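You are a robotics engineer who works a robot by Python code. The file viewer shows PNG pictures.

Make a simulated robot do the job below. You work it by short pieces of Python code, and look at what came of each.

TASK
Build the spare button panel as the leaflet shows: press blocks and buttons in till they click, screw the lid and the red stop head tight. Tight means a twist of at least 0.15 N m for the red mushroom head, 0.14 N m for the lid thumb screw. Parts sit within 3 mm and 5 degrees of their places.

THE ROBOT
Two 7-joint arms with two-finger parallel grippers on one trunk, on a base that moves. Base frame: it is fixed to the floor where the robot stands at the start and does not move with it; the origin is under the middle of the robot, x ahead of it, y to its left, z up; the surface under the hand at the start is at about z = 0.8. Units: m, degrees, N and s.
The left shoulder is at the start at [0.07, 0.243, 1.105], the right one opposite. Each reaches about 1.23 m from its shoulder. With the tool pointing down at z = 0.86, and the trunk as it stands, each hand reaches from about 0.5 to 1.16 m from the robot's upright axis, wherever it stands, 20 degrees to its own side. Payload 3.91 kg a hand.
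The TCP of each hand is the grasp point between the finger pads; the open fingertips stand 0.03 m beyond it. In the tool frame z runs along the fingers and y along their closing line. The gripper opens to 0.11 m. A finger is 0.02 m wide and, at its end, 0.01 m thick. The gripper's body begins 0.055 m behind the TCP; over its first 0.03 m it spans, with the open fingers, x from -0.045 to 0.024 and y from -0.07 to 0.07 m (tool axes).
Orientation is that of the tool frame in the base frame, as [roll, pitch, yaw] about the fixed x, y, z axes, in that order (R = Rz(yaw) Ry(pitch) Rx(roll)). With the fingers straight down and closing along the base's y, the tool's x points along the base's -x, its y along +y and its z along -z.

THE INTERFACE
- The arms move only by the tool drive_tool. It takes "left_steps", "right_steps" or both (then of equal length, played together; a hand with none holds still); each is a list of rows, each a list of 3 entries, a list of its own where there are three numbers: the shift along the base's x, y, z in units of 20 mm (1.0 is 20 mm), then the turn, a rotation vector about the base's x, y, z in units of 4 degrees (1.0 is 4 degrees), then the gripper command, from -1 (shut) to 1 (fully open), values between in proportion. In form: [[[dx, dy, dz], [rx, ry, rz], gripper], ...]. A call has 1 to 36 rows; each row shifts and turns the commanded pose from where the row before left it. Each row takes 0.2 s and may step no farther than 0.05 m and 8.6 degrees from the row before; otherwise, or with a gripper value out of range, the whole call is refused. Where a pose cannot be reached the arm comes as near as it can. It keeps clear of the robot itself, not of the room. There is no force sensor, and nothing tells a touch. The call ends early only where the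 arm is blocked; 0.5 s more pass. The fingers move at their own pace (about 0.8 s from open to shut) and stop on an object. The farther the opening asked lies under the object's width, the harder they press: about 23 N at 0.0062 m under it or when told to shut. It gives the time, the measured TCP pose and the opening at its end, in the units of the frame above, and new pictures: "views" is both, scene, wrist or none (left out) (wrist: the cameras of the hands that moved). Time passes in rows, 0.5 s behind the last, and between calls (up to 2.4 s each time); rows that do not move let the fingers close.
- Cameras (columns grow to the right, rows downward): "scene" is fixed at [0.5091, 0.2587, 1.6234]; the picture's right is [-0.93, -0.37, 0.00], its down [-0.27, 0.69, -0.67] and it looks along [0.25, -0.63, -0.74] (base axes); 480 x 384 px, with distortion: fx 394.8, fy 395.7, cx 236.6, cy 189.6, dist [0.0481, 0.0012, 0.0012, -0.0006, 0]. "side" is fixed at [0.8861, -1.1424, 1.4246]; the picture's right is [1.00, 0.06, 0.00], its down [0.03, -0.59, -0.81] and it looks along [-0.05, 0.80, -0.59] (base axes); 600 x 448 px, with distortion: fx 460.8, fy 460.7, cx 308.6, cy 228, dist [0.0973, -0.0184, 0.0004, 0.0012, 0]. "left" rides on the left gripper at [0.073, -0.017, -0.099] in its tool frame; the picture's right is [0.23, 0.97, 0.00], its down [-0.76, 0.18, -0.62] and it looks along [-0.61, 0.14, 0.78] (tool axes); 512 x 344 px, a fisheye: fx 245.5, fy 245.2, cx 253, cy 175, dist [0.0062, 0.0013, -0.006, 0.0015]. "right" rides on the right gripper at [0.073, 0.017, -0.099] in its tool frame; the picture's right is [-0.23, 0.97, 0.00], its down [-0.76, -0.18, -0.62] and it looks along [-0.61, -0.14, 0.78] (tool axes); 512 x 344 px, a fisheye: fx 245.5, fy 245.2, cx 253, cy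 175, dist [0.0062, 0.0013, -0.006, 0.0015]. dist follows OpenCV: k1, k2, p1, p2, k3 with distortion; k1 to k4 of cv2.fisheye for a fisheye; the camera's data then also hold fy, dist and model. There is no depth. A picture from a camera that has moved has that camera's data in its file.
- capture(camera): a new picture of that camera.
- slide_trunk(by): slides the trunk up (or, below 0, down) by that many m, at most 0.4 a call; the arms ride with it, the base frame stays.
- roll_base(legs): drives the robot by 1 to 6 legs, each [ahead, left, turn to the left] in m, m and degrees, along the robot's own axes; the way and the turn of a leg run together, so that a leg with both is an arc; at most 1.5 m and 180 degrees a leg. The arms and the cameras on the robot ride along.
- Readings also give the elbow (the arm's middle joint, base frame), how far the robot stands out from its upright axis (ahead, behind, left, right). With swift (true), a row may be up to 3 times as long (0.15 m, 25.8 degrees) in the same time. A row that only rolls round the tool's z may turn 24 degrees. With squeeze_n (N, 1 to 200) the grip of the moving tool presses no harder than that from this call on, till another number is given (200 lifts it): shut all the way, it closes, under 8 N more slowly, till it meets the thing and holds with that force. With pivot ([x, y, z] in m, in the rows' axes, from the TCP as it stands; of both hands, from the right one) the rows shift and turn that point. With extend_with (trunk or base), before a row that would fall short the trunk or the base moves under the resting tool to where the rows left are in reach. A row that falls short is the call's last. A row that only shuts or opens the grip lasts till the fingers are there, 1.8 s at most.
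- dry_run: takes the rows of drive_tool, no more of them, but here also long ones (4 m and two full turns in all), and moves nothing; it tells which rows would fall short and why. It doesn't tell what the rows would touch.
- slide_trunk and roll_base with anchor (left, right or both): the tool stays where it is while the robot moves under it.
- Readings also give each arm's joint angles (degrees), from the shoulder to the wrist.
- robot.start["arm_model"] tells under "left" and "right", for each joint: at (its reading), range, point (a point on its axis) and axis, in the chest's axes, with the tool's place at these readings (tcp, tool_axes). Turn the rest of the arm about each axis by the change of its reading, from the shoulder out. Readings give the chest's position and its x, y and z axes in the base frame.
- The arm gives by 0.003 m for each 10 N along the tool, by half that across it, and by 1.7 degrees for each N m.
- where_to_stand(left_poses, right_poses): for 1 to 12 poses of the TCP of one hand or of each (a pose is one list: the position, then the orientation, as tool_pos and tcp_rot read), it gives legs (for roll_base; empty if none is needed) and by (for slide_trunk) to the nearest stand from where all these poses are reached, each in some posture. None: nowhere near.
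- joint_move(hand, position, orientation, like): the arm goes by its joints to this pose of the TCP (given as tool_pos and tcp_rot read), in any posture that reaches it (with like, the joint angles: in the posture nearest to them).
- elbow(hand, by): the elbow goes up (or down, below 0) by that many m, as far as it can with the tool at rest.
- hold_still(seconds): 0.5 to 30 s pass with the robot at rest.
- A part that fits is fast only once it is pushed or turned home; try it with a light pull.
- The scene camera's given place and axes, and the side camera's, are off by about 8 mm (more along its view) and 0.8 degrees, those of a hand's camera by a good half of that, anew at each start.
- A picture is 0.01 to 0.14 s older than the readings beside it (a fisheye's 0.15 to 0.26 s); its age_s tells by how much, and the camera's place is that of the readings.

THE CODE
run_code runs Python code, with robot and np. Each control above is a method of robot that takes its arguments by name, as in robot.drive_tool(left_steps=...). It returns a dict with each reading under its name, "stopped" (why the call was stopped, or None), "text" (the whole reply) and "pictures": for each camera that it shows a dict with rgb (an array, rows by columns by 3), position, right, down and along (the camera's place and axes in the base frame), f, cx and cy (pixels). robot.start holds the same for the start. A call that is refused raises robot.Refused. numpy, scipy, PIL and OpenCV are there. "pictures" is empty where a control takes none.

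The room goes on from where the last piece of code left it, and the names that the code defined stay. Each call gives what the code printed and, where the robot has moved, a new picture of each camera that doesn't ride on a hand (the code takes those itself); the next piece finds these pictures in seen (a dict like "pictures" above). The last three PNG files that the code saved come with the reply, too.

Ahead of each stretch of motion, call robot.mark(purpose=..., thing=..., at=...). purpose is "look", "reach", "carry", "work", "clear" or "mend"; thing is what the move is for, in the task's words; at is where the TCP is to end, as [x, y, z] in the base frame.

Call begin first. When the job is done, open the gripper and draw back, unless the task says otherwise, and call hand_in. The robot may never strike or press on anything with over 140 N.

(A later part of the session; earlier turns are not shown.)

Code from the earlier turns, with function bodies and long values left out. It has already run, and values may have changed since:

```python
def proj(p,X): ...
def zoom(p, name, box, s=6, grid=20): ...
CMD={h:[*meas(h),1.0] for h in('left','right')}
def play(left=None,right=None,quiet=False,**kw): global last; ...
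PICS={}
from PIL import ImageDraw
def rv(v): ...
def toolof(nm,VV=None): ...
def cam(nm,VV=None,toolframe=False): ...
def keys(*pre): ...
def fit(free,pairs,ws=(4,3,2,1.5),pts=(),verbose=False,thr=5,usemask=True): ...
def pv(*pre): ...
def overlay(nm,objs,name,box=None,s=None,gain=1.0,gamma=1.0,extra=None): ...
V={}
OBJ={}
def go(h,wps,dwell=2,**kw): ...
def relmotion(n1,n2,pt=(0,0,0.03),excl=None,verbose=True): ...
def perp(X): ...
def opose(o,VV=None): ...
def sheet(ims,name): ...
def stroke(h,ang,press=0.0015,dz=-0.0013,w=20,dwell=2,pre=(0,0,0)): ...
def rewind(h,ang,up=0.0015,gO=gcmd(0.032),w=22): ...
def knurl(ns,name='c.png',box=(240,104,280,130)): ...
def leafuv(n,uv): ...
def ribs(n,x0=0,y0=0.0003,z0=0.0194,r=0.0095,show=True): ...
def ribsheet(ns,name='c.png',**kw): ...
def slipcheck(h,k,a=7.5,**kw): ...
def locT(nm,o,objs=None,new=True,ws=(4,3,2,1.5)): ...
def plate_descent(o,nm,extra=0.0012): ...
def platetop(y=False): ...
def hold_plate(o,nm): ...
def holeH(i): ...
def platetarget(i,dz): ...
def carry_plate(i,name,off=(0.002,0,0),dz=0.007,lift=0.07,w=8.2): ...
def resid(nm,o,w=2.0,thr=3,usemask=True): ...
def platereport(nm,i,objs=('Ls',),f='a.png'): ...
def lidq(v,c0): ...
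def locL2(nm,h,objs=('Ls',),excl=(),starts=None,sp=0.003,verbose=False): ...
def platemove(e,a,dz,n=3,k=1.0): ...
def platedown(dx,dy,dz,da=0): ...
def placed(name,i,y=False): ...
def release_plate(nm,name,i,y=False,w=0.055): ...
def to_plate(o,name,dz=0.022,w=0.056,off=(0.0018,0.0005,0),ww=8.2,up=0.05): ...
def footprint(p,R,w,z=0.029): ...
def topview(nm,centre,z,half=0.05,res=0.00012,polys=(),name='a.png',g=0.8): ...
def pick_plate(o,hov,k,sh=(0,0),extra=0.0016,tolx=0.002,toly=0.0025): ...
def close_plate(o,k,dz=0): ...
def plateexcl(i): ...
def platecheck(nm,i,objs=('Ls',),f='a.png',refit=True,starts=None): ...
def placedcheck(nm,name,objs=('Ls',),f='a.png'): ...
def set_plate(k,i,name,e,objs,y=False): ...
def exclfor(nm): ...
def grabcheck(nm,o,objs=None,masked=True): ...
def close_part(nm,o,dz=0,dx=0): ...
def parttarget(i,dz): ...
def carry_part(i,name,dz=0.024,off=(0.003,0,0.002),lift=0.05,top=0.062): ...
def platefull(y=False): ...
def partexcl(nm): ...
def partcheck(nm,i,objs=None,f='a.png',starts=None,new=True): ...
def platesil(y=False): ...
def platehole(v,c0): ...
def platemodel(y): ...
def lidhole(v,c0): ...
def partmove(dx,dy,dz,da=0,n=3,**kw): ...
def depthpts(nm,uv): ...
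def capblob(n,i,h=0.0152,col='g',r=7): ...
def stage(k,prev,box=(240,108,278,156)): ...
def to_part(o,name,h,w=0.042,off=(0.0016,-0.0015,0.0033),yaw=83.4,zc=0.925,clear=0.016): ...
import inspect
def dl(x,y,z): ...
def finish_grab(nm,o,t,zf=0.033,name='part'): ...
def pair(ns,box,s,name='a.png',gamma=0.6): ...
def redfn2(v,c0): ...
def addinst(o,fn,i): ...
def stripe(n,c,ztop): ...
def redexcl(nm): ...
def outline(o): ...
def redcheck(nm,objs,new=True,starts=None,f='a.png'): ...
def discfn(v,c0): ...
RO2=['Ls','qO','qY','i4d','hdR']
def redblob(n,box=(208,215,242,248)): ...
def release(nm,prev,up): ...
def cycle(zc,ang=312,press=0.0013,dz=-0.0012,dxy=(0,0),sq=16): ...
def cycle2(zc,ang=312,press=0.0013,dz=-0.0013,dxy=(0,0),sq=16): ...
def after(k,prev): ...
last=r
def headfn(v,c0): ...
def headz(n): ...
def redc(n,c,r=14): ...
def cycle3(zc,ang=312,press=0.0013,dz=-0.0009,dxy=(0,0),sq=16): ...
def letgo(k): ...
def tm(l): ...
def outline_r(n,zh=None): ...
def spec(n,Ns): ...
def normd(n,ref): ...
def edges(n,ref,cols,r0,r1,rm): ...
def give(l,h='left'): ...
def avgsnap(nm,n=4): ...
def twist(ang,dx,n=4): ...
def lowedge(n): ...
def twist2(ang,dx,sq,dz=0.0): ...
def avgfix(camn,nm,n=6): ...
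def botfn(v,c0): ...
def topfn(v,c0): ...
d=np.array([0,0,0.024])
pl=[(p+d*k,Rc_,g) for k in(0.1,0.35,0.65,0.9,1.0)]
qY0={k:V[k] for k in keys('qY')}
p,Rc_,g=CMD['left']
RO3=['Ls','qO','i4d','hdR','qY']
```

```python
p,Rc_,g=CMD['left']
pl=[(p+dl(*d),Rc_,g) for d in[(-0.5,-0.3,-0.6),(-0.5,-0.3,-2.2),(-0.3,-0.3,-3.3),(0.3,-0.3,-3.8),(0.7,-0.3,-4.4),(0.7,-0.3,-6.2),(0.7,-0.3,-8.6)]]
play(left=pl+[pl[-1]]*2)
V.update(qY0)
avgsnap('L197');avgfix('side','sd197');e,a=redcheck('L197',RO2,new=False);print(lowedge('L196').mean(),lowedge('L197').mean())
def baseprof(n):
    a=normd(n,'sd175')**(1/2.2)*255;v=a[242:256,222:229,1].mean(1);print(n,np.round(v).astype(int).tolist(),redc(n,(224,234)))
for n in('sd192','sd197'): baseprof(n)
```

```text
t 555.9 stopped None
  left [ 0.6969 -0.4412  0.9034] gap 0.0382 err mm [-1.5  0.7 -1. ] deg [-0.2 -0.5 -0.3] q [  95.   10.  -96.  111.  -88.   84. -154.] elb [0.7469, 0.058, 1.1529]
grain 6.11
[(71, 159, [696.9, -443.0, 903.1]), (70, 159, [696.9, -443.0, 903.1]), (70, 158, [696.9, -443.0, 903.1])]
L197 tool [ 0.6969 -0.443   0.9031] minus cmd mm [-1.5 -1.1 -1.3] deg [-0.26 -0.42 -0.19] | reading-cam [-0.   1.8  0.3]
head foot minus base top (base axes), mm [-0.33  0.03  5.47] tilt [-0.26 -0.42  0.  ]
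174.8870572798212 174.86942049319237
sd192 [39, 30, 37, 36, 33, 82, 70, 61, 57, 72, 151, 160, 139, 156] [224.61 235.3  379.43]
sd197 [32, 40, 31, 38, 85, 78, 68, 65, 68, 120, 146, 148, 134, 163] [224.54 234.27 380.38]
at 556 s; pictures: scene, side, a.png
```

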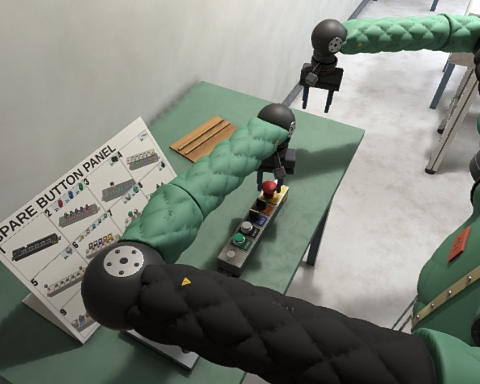

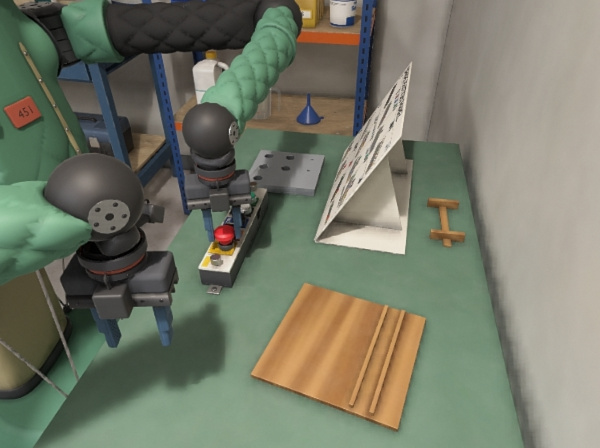

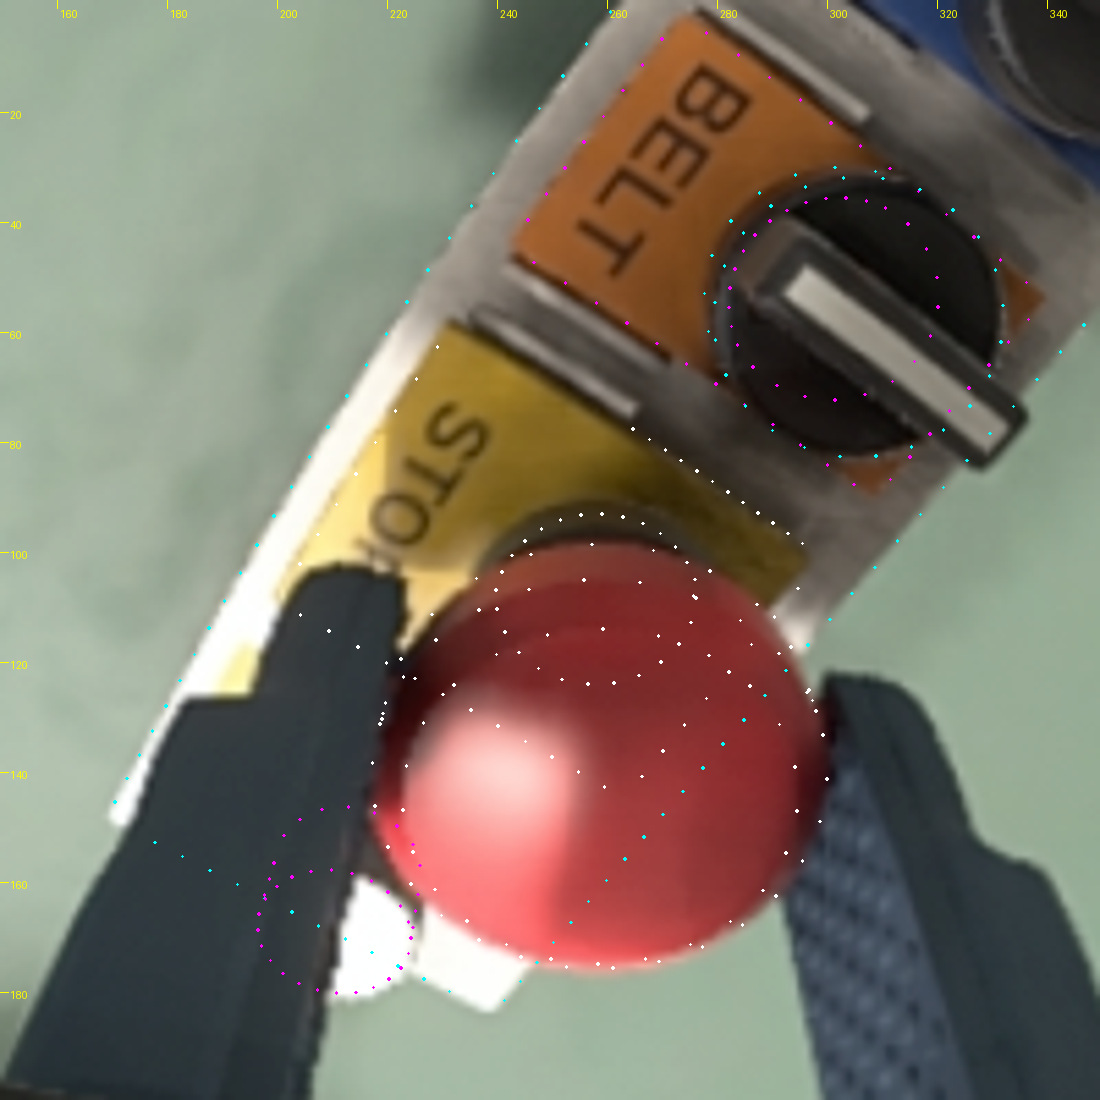

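```python
p,Rc_,g=CMD['left'];xy=p[:2]+[0.0002,-0.0001];prev='L197'
for k,(z,n) in enumerate([(0.9000,3),(0.8965,2),(0.8930,2),(0.8905,2)]):
    go('left',[(np.r_[xy,z],None,None)],n=n,ease=False,quiet=True)
    nm='L198_%d'%k;avgsnap(nm,2);avgfix('side','sd198_%d'%k,4)
    print(z,last['left_tool_pos'],last['left_finger_gap'],'edge %.2f'%lowedge(nm).mean());relmotion(prev,nm,excl=[(170,85,330,200)]);baseprof('sd198_%d'%k);prev=nm
```

```text
grain 1.33
0.9 [0.6976, -0.4414, 0.9016] 0.0382 edge 174.87
rel L197 L198_0 mm [ 0.42 -0.09 -2.33] deg [ 0.06  0.31 -0.01] n 84 med 0.14
sd198_0 [38, 35, 43, 37, 38, 88, 73, 67, 62, 83, 159, 160, 139, 164] [224.92 235.18 378.09]
grain 2.87
0.8965 [0.6978, -0.4415, 0.9015] 0.0382 edge 174.88
rel L198_0 L198_1 mm [ 0.28  0.02 -0.8 ] deg [ 0.03  0.1  -0.  ] n 96 med 0.085
sd198_1 [39, 34, 42, 37, 33, 83, 72, 66, 62, 82, 157, 160, 140, 164] [224.97 235.23 377.73]
grain 1.89
0.893 [0.6977, -0.4417, 0.9013] 0.0382 edge 174.91
rel L198_1 L198_2 mm [ 0.04 -0.22 -0.05] deg [ 0.01 -0.2   0.01] n 90 med 0.166
sd198_2 [42, 33, 41, 38, 30, 79, 74, 67, 62, 76, 153, 160, 139, 163] [224.98 235.33 377.89]
grain 1.47
0.8905 [0.699, -0.4427, 0.8986] 0.0383 edge 176.29
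rel L198_2 L198_3 mm [ 0.19 -0.42 -1.48] deg [-0.03  0.03 -0.02] n 84 med 0.168
sd198_3 [43, 33, 40, 40, 29, 77, 76, 67, 62, 73, 150, 158, 138, 160] [224.97 235.38 378.72]
at 560 s; pictures: scene, side
```

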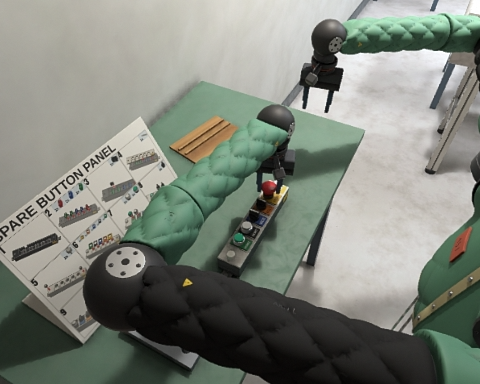

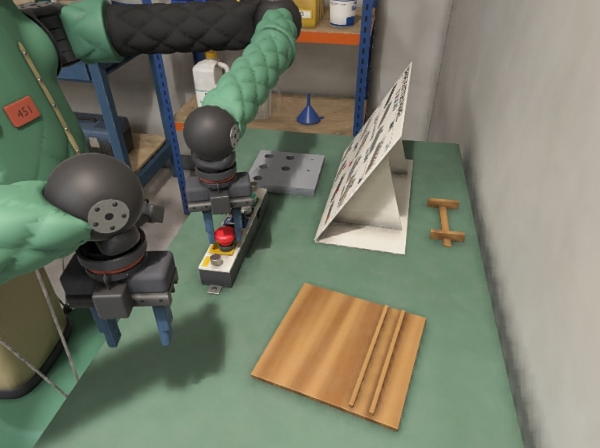

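```python
prev='L198_3'
for k,(z,n) in enumerate([(0.8980,5),(0.9013,3)]):
    go('left',[(np.r_[xy,z],None,None)],n=n,quiet=True)
    nm='L199_%d'%k;avgsnap(nm,2);avgfix('side','sd199_%d'%k,4)
    print(z,last['left_tool_pos'],last['left_finger_gap'],'edge %.2f'%lowedge(nm).mean());relmotion(prev,nm,excl=[(170,85,330,200)]);baseprof('sd199_%d'%k);prev=nm
e,a=redcheck(nm,RO2,new=False)
```

```text
grain 5.44
0.898 [0.6988, -0.4428, 0.8988] 0.0382 edge 176.60
rel L198_3 L199_0 mm [-0.03 -0.23 -0.19] deg [ 0.1   0.09 -0.03] n 94 med 0.141
sd199_0 [40, 31, 39, 38, 31, 79, 74, 67, 62, 74, 149, 158, 139, 162] [224.9  235.35 377.19]
grain 4.65
0.9013 [0.6987, -0.442, 0.9005] 0.0382 edge 176.59
rel L199_0 L199_1 mm [-0.1   0.46  1.94] deg [ 0.08 -0.01 -0.02] n 58 med 0.144
sd199_1 [30, 38, 42, 20, 64, 87, 67, 63, 67, 113, 139, 143, 137, 165] [224.95 234.62 376.99]
[(63, 158, [698.0, -443.7, 900.2]), (63, 157, [698.0, -443.7, 900.2]), (63, 156, [698.0, -443.6, 900.3])]
L199_1 tool [ 0.698  -0.4437  0.9002] minus cmd mm [-0.5 -1.7 -1.1] deg [-0.14 -0.11 -0.19] | reading-cam [0.7 1.7 0.3]
head foot minus base top (base axes), mm [ 0.59 -0.55  2.57] tilt [-0.14 -0.11  0.  ]
at 562 s; pictures: scene, side, a.png
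```

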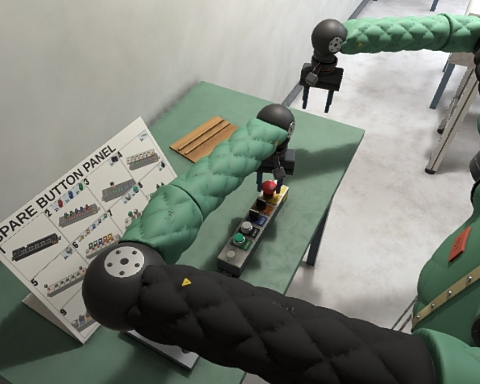

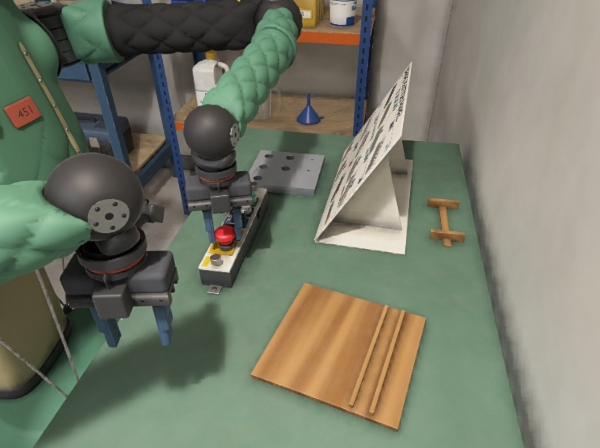

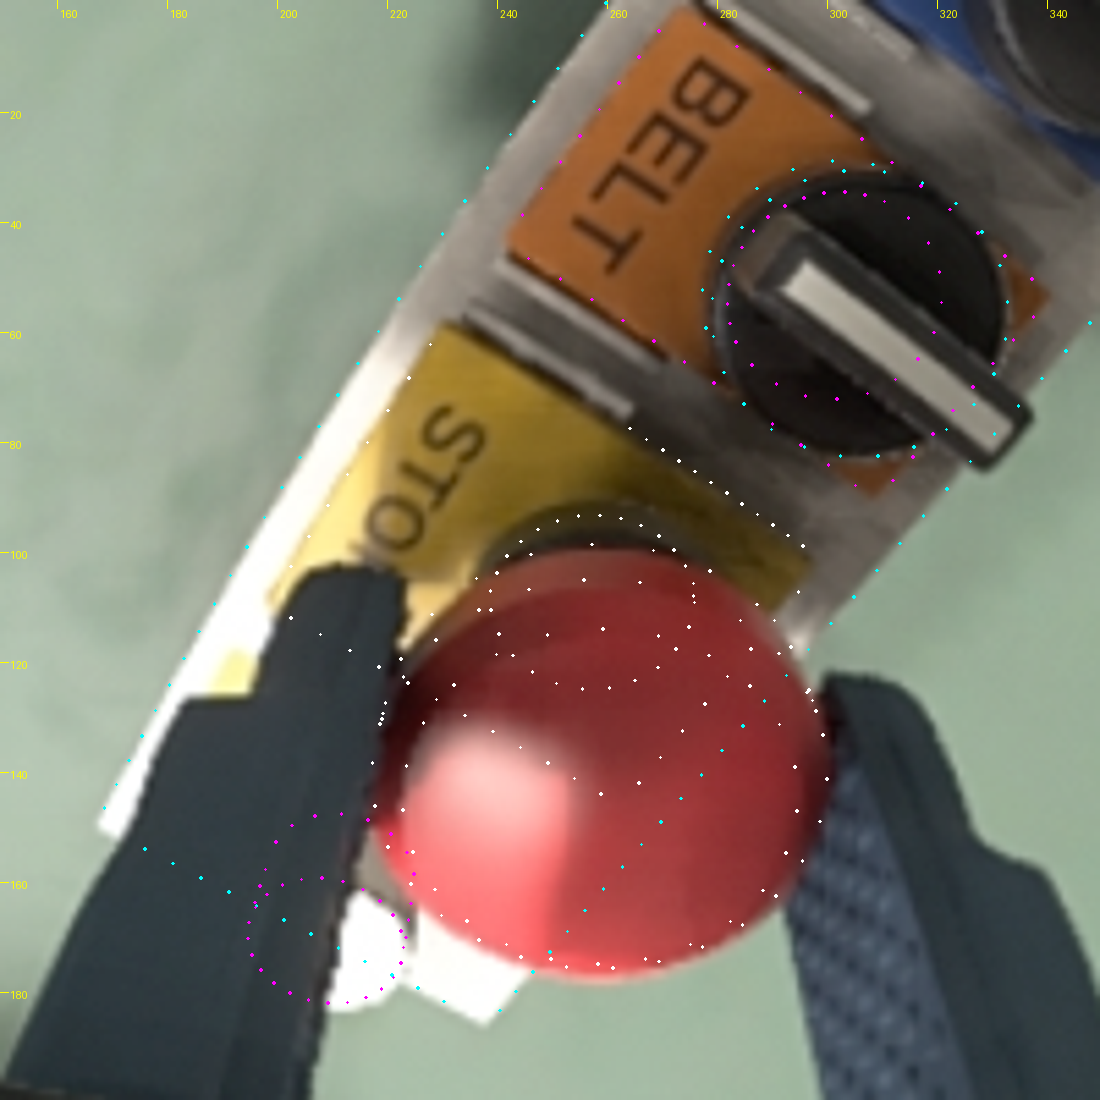

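```python
headz('L199_1')
t,R=toolof('L199_1')
V['iR.x']=0.0066;V['iR.y']=-0.0867;V['iR.z']=0.019;ex=PICS['L199_1']['excl'];PICS['L199_1']['excl']=[]
fit(['iR.x','iR.y','iR.z'],[('L199_1','iR')],ws=(3,2,1.5,1.5),thr=2,usemask=False);PICS['L199_1']['excl']=ex
tl=(opose('iR')[0]-t)@R;print(tl)
V['Ah.x'],V['Ah.y'],V['Ah.z']=tl[0],0.00018,tl[2];tl=opose('Ah')[0]
p,Rc_,g=CMD['left'];ax=p+Rc_@tl+np.array([-0.0004,0.0003,0])
def posefor(yawd,dz): 
    Rn=Rc_@rv([0,0,-yawd]);return (ax+[0,0,dz]-Rn@tl,Rn,g)
robot.mark(purpose='mend',thing='stop base',at=[float(x) for x in posefor(32,0.011)[0]])
pl=[posefor(*x) for x in[(0,0.003),(0,0.009),(3,0.017),(11,0.025),(19,0.030),(26,0.030),(31,0.025),(32,0.018),(32,0.013),(32,0.0112)]]
play(left=pl+[pl[-1]]*2)
avgsnap('L200');avgfix('side','sd200');e,a=redcheck('L200',['Ls','qO','i4d','hdR'],new=False)
fit(['qY.x','qY.y','qY.c'],[('L200','qY')],ws=(3,2,1.5),thr=3);pv('qY')
overlay('L200',['qY','Ls','Ah'],'b.png',(195,40,315,185),7,gamma=0.8)
```

```text
L199_1 in tool [-1.16  0.34 37.21] above base top 3.36  iR x=6.87(0.08) y=-86.82(0.09) z=18.26(0.20) c=0.00(0.00)
     on axis: 4.81
[-0.0012  0.0003  0.0372]
t 565.1 stopped None
  left [ 0.6983 -0.4418  0.911 ] gap 0.0382 err mm [ 0.6  0.3 -1.5] deg [ 0.  -0.  -0.1] q [  97.   10.  -96.  111.  -86.   83. -122.] elb [0.747, 0.0595, 1.1613]
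grain 3.49
[(101, 183, [695.7, -443.5, 911.2]), (100, 184, [695.8, -443.3, 910.8]), (72, 175, [695.5, -441.7, 914.1])]
L200 tool [ 0.6957 -0.4435  0.9112] minus cmd mm [-2.  -1.4 -1.3] deg [-0.07 -0.01 -0.02] | reading-cam [ 2.6  1.7 -0.2]
head foot minus base top (base axes), mm [-1.25 -0.1  14.3 ] tilt [-0.07 -0.01 -0.  ]
qY x=5.57(0.08) y=-85.85(0.10) c=0.92(0.35) z=3.86(0.00)
at 565 s; pictures: scene, side, a.png, b.png
```

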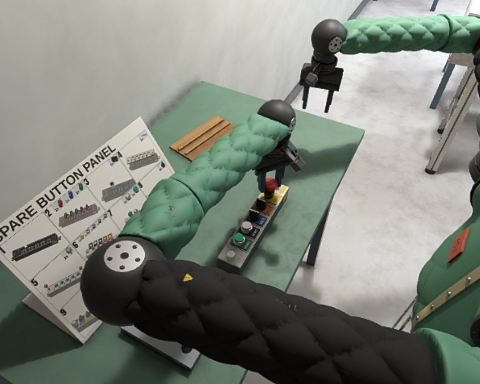

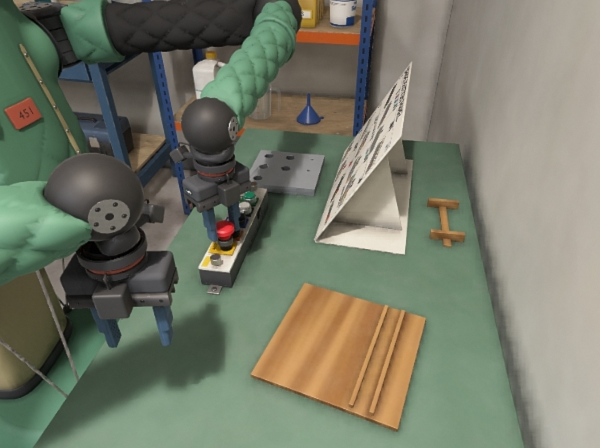

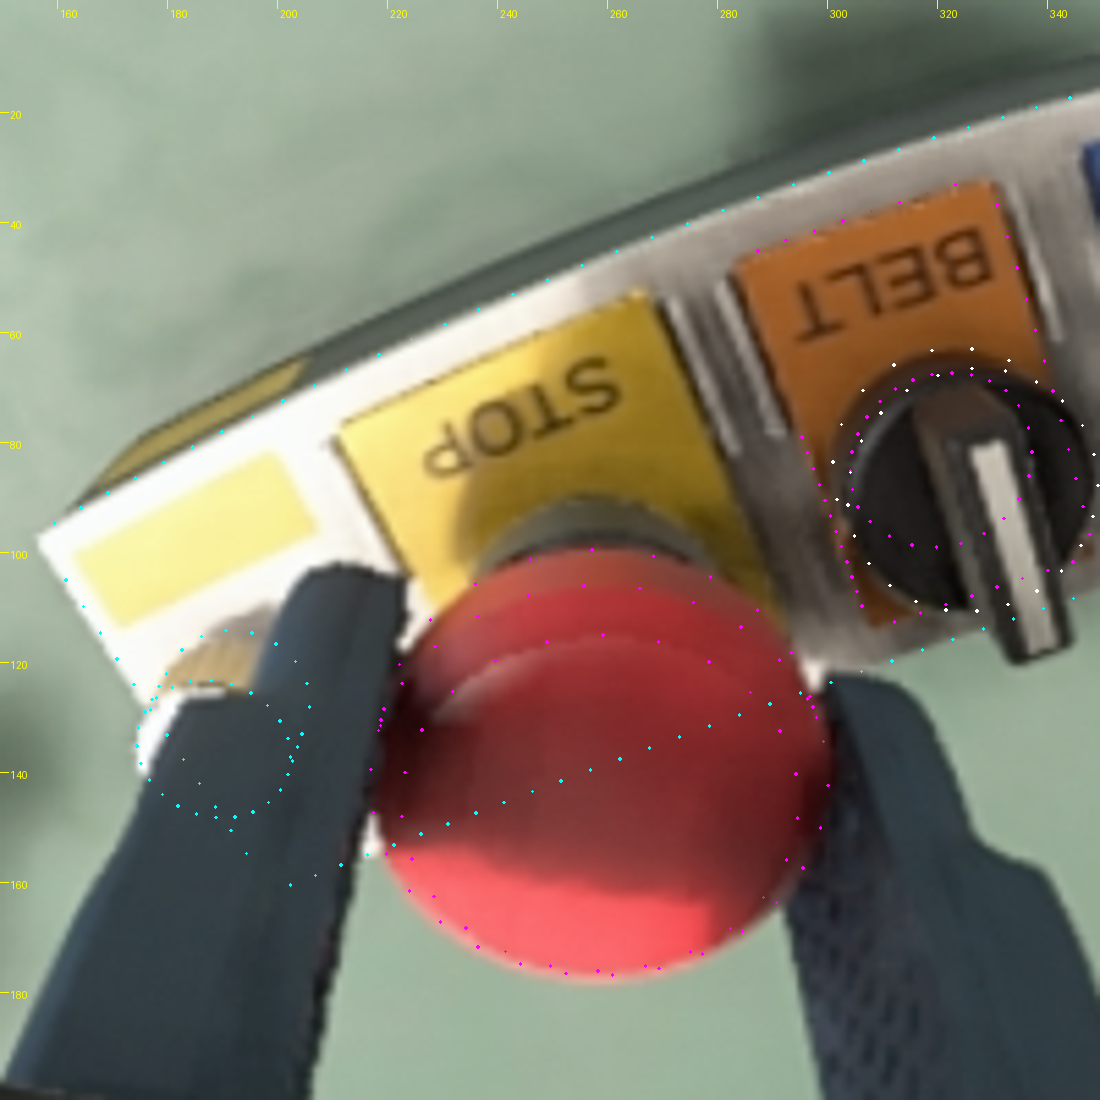

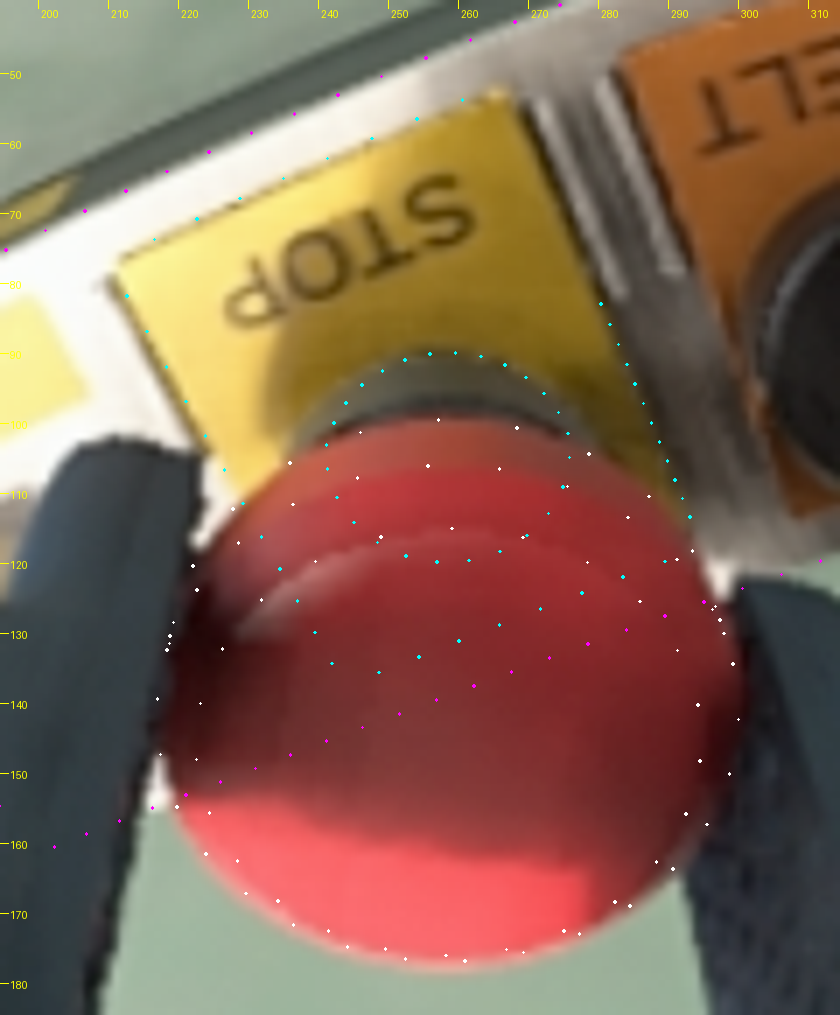

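```python
def vprof(n,x0=254,x1=261,y0=84,y1=103):
    a=PICS[n].get('f32',PICS[n]['rgb'].astype(float));print(n,'G',np.round(a[y0:y1,x0:x1,1].mean(1)).astype(int).tolist());print('     B',np.round(a[y0:y1,x0:x1,2].mean(1)).astype(int).tolist());print('     R',np.round(a[y0:y1,x0:x1,0].mean(1)).astype(int).tolist())
for n in['L185','L190','L195','L196','L199_1','L200']: vprof(n)
c=cam('L200',toolframe=True)
for tl_ in (np.array([-0.00095,0.00018,0.038]),np.array([-0.0012,0.00018,0.0368])):
    for r,z in((0.02,-0.015),(0.0142,0.002),(0.0142,0.0119),(0.011,0.0239),(-0.02,-0.023)):
        ph=np.radians(np.arange(-40,40));U=proj(c,tl_+np.c_[r*np.cos(ph),r*np.sin(ph),np.full(len(ph),z)]);print(round(U[:,1].min() if r>0 else U[:,1].max(),2),end=' ')
    print()
pair(['L196','L200'],(228,80,288,112),12,'a.png',gamma=0.55)
```

```text
L185 G [101, 98, 96, 91, 89, 89, 77, 51, 49, 50, 52, 52, 48, 45, 55, 74, 70, 69, 69]
     B [20, 18, 18, 16, 17, 26, 30, 21, 30, 35, 38, 40, 38, 35, 44, 60, 54, 54, 54]
     R [138, 133, 130, 124, 120, 117, 98, 65, 58, 58, 59, 58, 58, 70, 111, 161, 175, 179, 180]
L190 G [80, 71, 53, 43, 39, 44, 48, 40, 38, 40, 41, 34, 25, 22, 30, 48, 44, 43, 43]
     B [24, 29, 30, 32, 30, 33, 34, 25, 24, 27, 29, 24, 18, 15, 23, 39, 35, 34, 34]
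     R [106, 94, 72, 59, 54, 59, 62, 51, 47, 48, 48, 40, 33, 38, 64, 101, 109, 112, 113]
L195 G [95, 74, 69, 81, 87, 77, 58, 46, 45, 45, 46, 38, 26, 17, 26, 50, 47, 45, 45]
     B [90, 69, 65, 76, 79, 65, 43, 29, 29, 30, 32, 27, 19, 11, 19, 41, 38, 36, 36]
     R [147, 119, 104, 106, 105, 92, 72, 58, 55, 55, 54, 45, 34, 32, 58, 102, 111, 113, 113]
L196 G [70, 65, 65, 53, 26, 20, 35, 34, 33, 34, 34, 29, 22, 16, 22, 42, 40, 39, 39]
     B [11, 8, 14, 12, 1, 1, 18, 18, 18, 19, 21, 18, 14, 10, 16, 35, 31, 30, 30]
     R [94, 88, 86, 69, 38, 28, 42, 41, 40, 40, 40, 34, 27, 28, 52, 92, 102, 106, 106]
L199_1 G [65, 61, 59, 54, 52, 53, 47, 34, 29, 30, 30, 29, 23, 18, 17, 18, 44, 45, 43]
     B [14, 13, 12, 10, 11, 15, 15, 8, 8, 10, 12, 14, 12, 11, 12, 12, 36, 36, 34]
     R [88, 83, 79, 73, 71, 69, 62, 46, 39, 40, 40, 37, 30, 24, 27, 42, 85, 96, 100]
L200 G [84, 80, 79, 79, 79, 67, 53, 57, 54, 54, 54, 55, 44, 36, 37, 39, 62, 60, 57]
     B [16, 14, 14, 16, 21, 21, 21, 35, 36, 37, 39, 42, 35, 30, 32, 32, 50, 45, 42]
     R [114, 109, 107, 106, 103, 87, 67, 66, 60, 58, 58, 58, 47, 40, 50, 76, 127, 143, 147]
98.24 97.24 91.37 89.99 175.63 
99.62 98.43 92.43 90.96 177.42
at 565 s; pictures: a.png
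```

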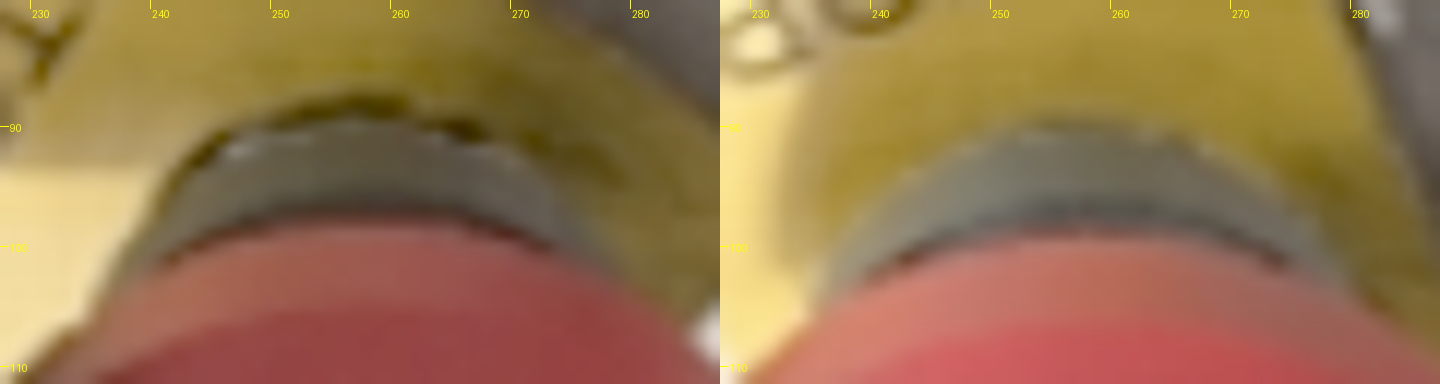

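```python
import inspect
import os
from PIL import Image
print(list(PICS.keys())[:80])
avgfix('side','sdN',6);avgfix('scene','scN',6)
Image.fromarray(PICS['sdN']['rgb']).resize((1200,896),Image.LANCZOS).save('a.png')
Image.fromarray(PICS['scN']['rgb']).resize((1200,960),Image.LANCZOS).save('b.png')
Image.fromarray(PICS['L200']['rgb']).resize((1536,1032),Image.LANCZOS).save('c.png')
```

```text
['L0', 'R0', 'sc0', 'sd0', 'LA', 'LB', 'sc1', 'sd1', 'L1', 'L2', 'R1', 'R2', 'R3', 'R4', 'R5', 'R6', 'R7', 'R8', 'R9', 'R10', 'R11', 'R12', 'sd2', 'sc2', 'R13', 'R14', 'R15', 'R16', 'R17a', 'R17b', 'R17c', 'R17d', 'R18_0', 'R18_1', 'R18_2', 'R18_3', 'R19_0', 'R19_1', 'R19_2', 'R20', 'R21_0', 'R21_1', 'R22', 'R23', 'R24', 'R25', 'R26', 'R27', 'R28', 'R29', 'R30', 'R31', 'R32', 'R33', 'R34', 'R35', 'R36a', 'R36b', 'R37', 'R38', 'R39', 'R40a', 'R40b', 'R41', 'R42', 'R43a', 'R43b', 'R44', 'R45', 'R46', 'R47a', 'R47b', 'R48', 'R49', 'R50', 'R51', 'R52', 'R53', 'R54', 'R55']
at 565 s; pictures: a.png, b.png, c.png
```

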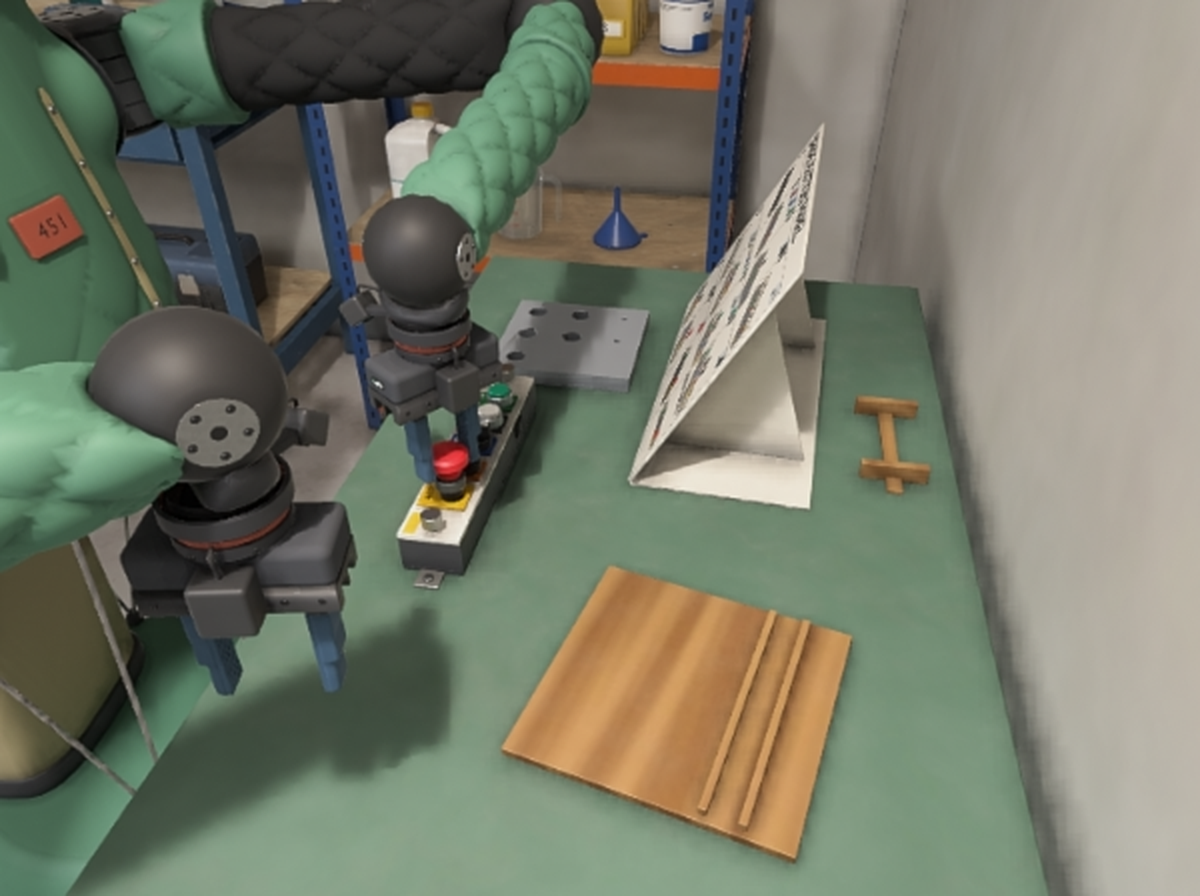

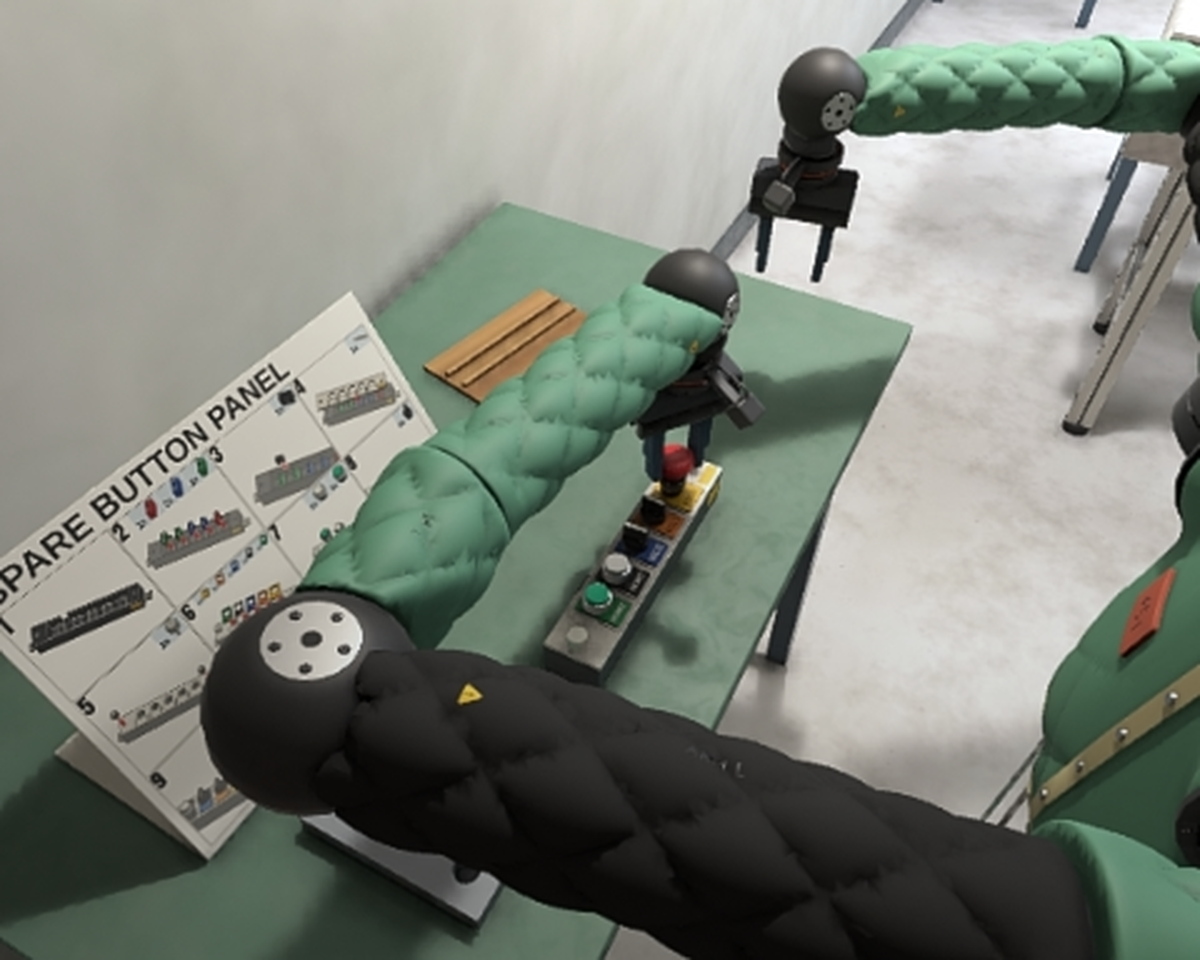

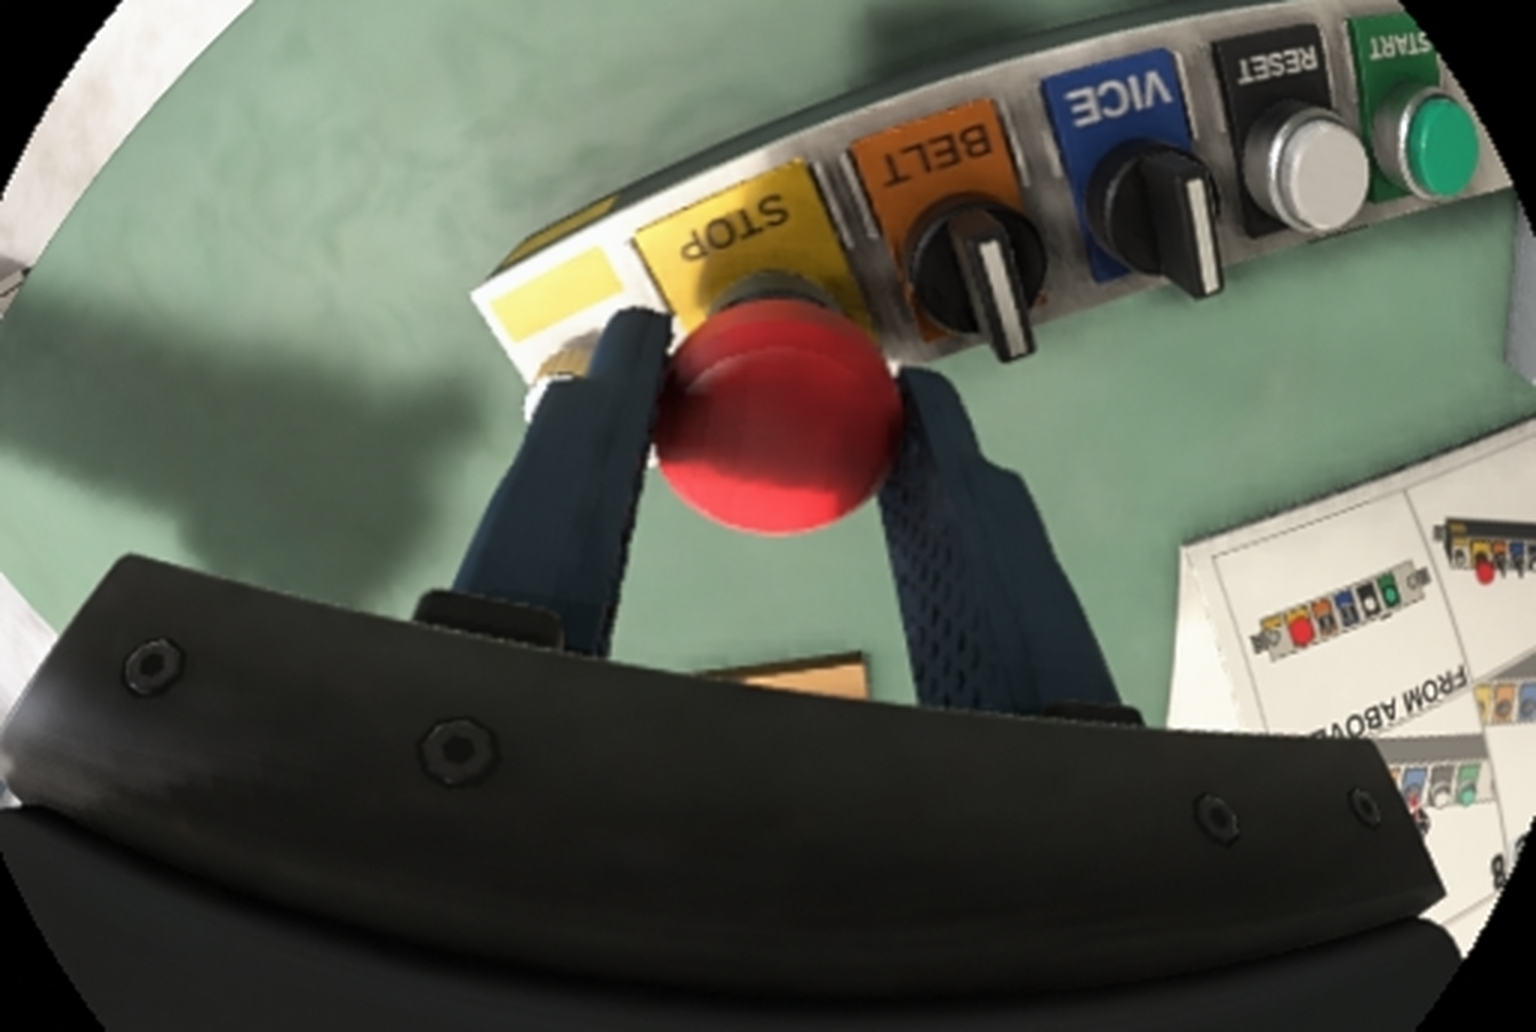

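```python
ks=list(PICS.keys());print(ks[80:])
W=Image.new('RGB',(512*3,344*3))
for i,n in enumerate(['L0','R0','LA','LB','L1','L2','R1','R2','R3']):
    W.paste(Image.fromarray(PICS[n]['rgb'].astype(np.uint8)),(512*(i%3),344*(i//3)))
W.save('a.png')
```

```text
['R56', 'R57', 'R58', 'R59', 'R60', 'R61', 'L3', 'sc3', 'sd3', 'R62', 'L4', 'sc4', 'sd4', 'R63', 'L63', 'sc63', 'sd63', 'scG', 'R64', 'L64', 'sc64', 'sd64', 'R65', 'L65', 'sc65', 'sd65', 'R66', 'L66', 'sc66', 'sd66', 'R67', 'L67', 'sc67', 'sd67', 'R68', 'L68', 'sc68', 'sd68', 'L69', 'R69', 'sc69', 'sd69', 'L70', 'L71', 'L72', 'sc72', 'sd72', 'L73', 'sc73', 'sd73', 'L74', 'sd74', 'L75', 'sd75', 'L76', 'sd76', 'L77', 'sd77', 'L78', 'sd78', 'L79', 'sd79', 'L80', 'L81', 'L82', 'L83', 'L84a', 'L84b', 'sd84', 'L85r', 'L85a', 'L85b', 'sd85', 'L86r', 'L86a', 'L86b', 'sd86', 'L87', 'L88', 'L89', 'L90', 'sc90', 'sd90', 'L91', 'L92', 'L93', 'L94', 'L95', 'L96a', 'L96b', 'L97a', 'L97b', 'R98', 'R99', 'R100', 'sd100', 'sc100', 'R101', 'R102', 'R103', 'R104', 'R105', 'R106', 'R107a', 'R107b', 'R108', 'R109', 'R110', 'R111', 'R112a', 'R112b', 'R113', 'R114a', 'sd114', 'sc114', 'R114b', 'R115', 'R116a', 'R116b', 'R117', 'R118a', 'R119a', 'R119b', 'R120', 'R121a', 'R121b', 'R122', 'R123a', 'R123b', 'L124', 'L125', 'L126', 'L127', 'sd127', 'sc127', 'L128', 'sd128', 'sc128', 'L129', 'sd129', 'L130', 'sd130', 'L131', 'sd131', 'L132', 'sd132', 'L133', 'sd133', 'L134', 'L135', 'L136', 'L137', 'L138', 'L139', 'L140', 'sd140', 'L141', 'sd141', 'L142', 'sd142', 'L143', 'sd143', 'L144', 'L145', 'L146', 'L147', 'L148', 'L149', 'L150', 'sd150', 'L151', 'sd151', 'L152', 'sd152', 'L153', 'L154', 'L155', 'L156', 'L157', 'L158', 'sd158', 'L159', 'sd159', 'L160', 'sd160', 'L161', 'L162', 'L163', 'L164', 'L165', 'L166', 'sd166', 'L167', 'sd167',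 'L168', 'sd168', 'L169', 'L170', 'L171', 'sd171', 'sc171', 'L172', 'sd172', 'L173', 'sd173', 'L174', 'sd174', 'L175', 'sd175', 'sc175', 'L176', 'sd176', 'L177', 'sd177', 'L178', 'sd178', 'L179', 'sd179', 'sc179', 'L180', 'sd180', 'sc180', 'L181a', 'sd181a', 'L181b', 'sd181b', 'sc181b', 'L182a', 'sd182a', 'L182b', 'sd182b', 'sc182b', 'L183a', 'sd183a', 'L183b', 'sd183b', 'sc183b', 'L184a', 'sd184a', 'L184b', 'sd184b', 'sc184b', 'L185', 'sd185', 'L186', 'L187', 'L188', 'sd188', 'L189', 'sd189', 'sc189', 'L190', 'sd190', 'L191', 'sd191', 'L192', 'sd192', 'L193', 'sd193', 'L194', 'sd194', 'L195', 'sd195', 'sc195', 'L196', 'sd196', 'L197', 'sd197', 'L198_0', 'sd198_0', 'L198_1', 'sd198_1', 'L198_2', 'sd198_2', 'L198_3', 'sd198_3', 'L199_0', 'sd199_0', 'L199_1', 'sd199_1', 'L200', 'sd200', 'sdN', 'scN']
at 565 s; pictures: a.png
```

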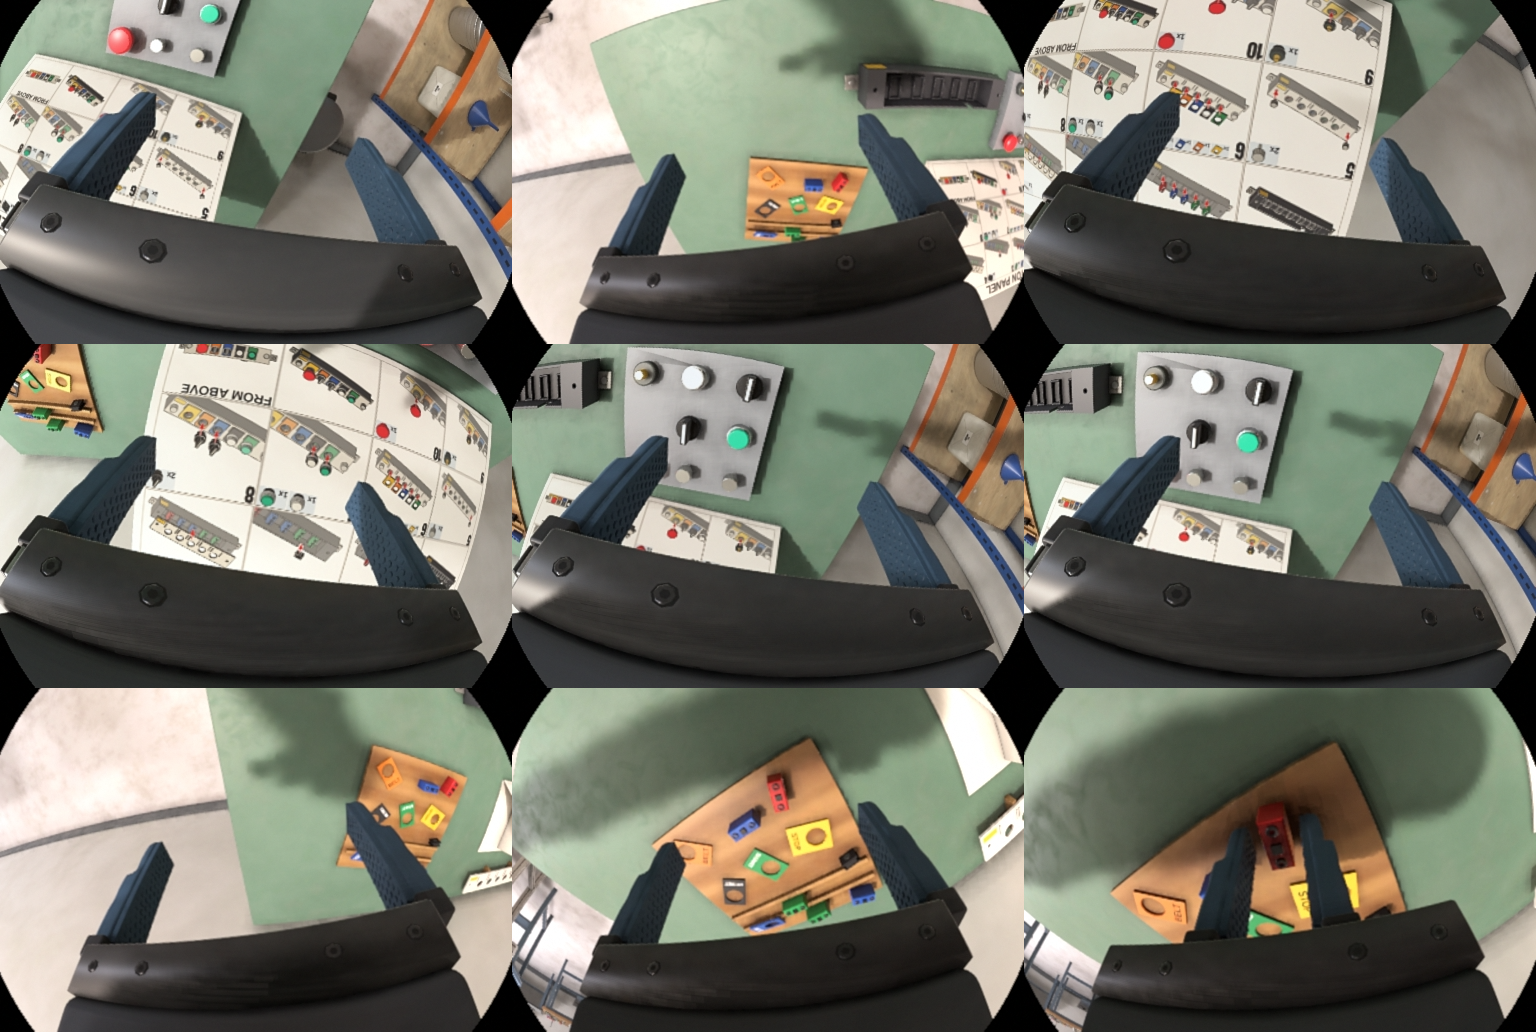

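```python
im=Image.fromarray(PICS['LA']['rgb'].astype(np.uint8)).crop((110,0,380,130)).rotate(180).resize((1620,780),Image.BICUBIC);im.save('a.png')
W=Image.new('RGB',(400*4,400*3))
for i,n in enumerate(['L164','L165','L166','L167','L168','L169','L170','L171','L172','L173','L174','L175']):
    a=np.clip(255*(PICS[n]['rgb']/255.)**0.7,0,255).astype(np.uint8)
    t=Image.fromarray(a).crop((190,40,330,180)).resize((400,400),Image.BICUBIC);ImageDraw.Draw(t).text((5,5),n,fill=(255,255,0))
    W.paste(t,(400*(i%4),400*(i//4)))
W.save('b.png')
```

```text
at 565 s; pictures: a.png, b.png
```

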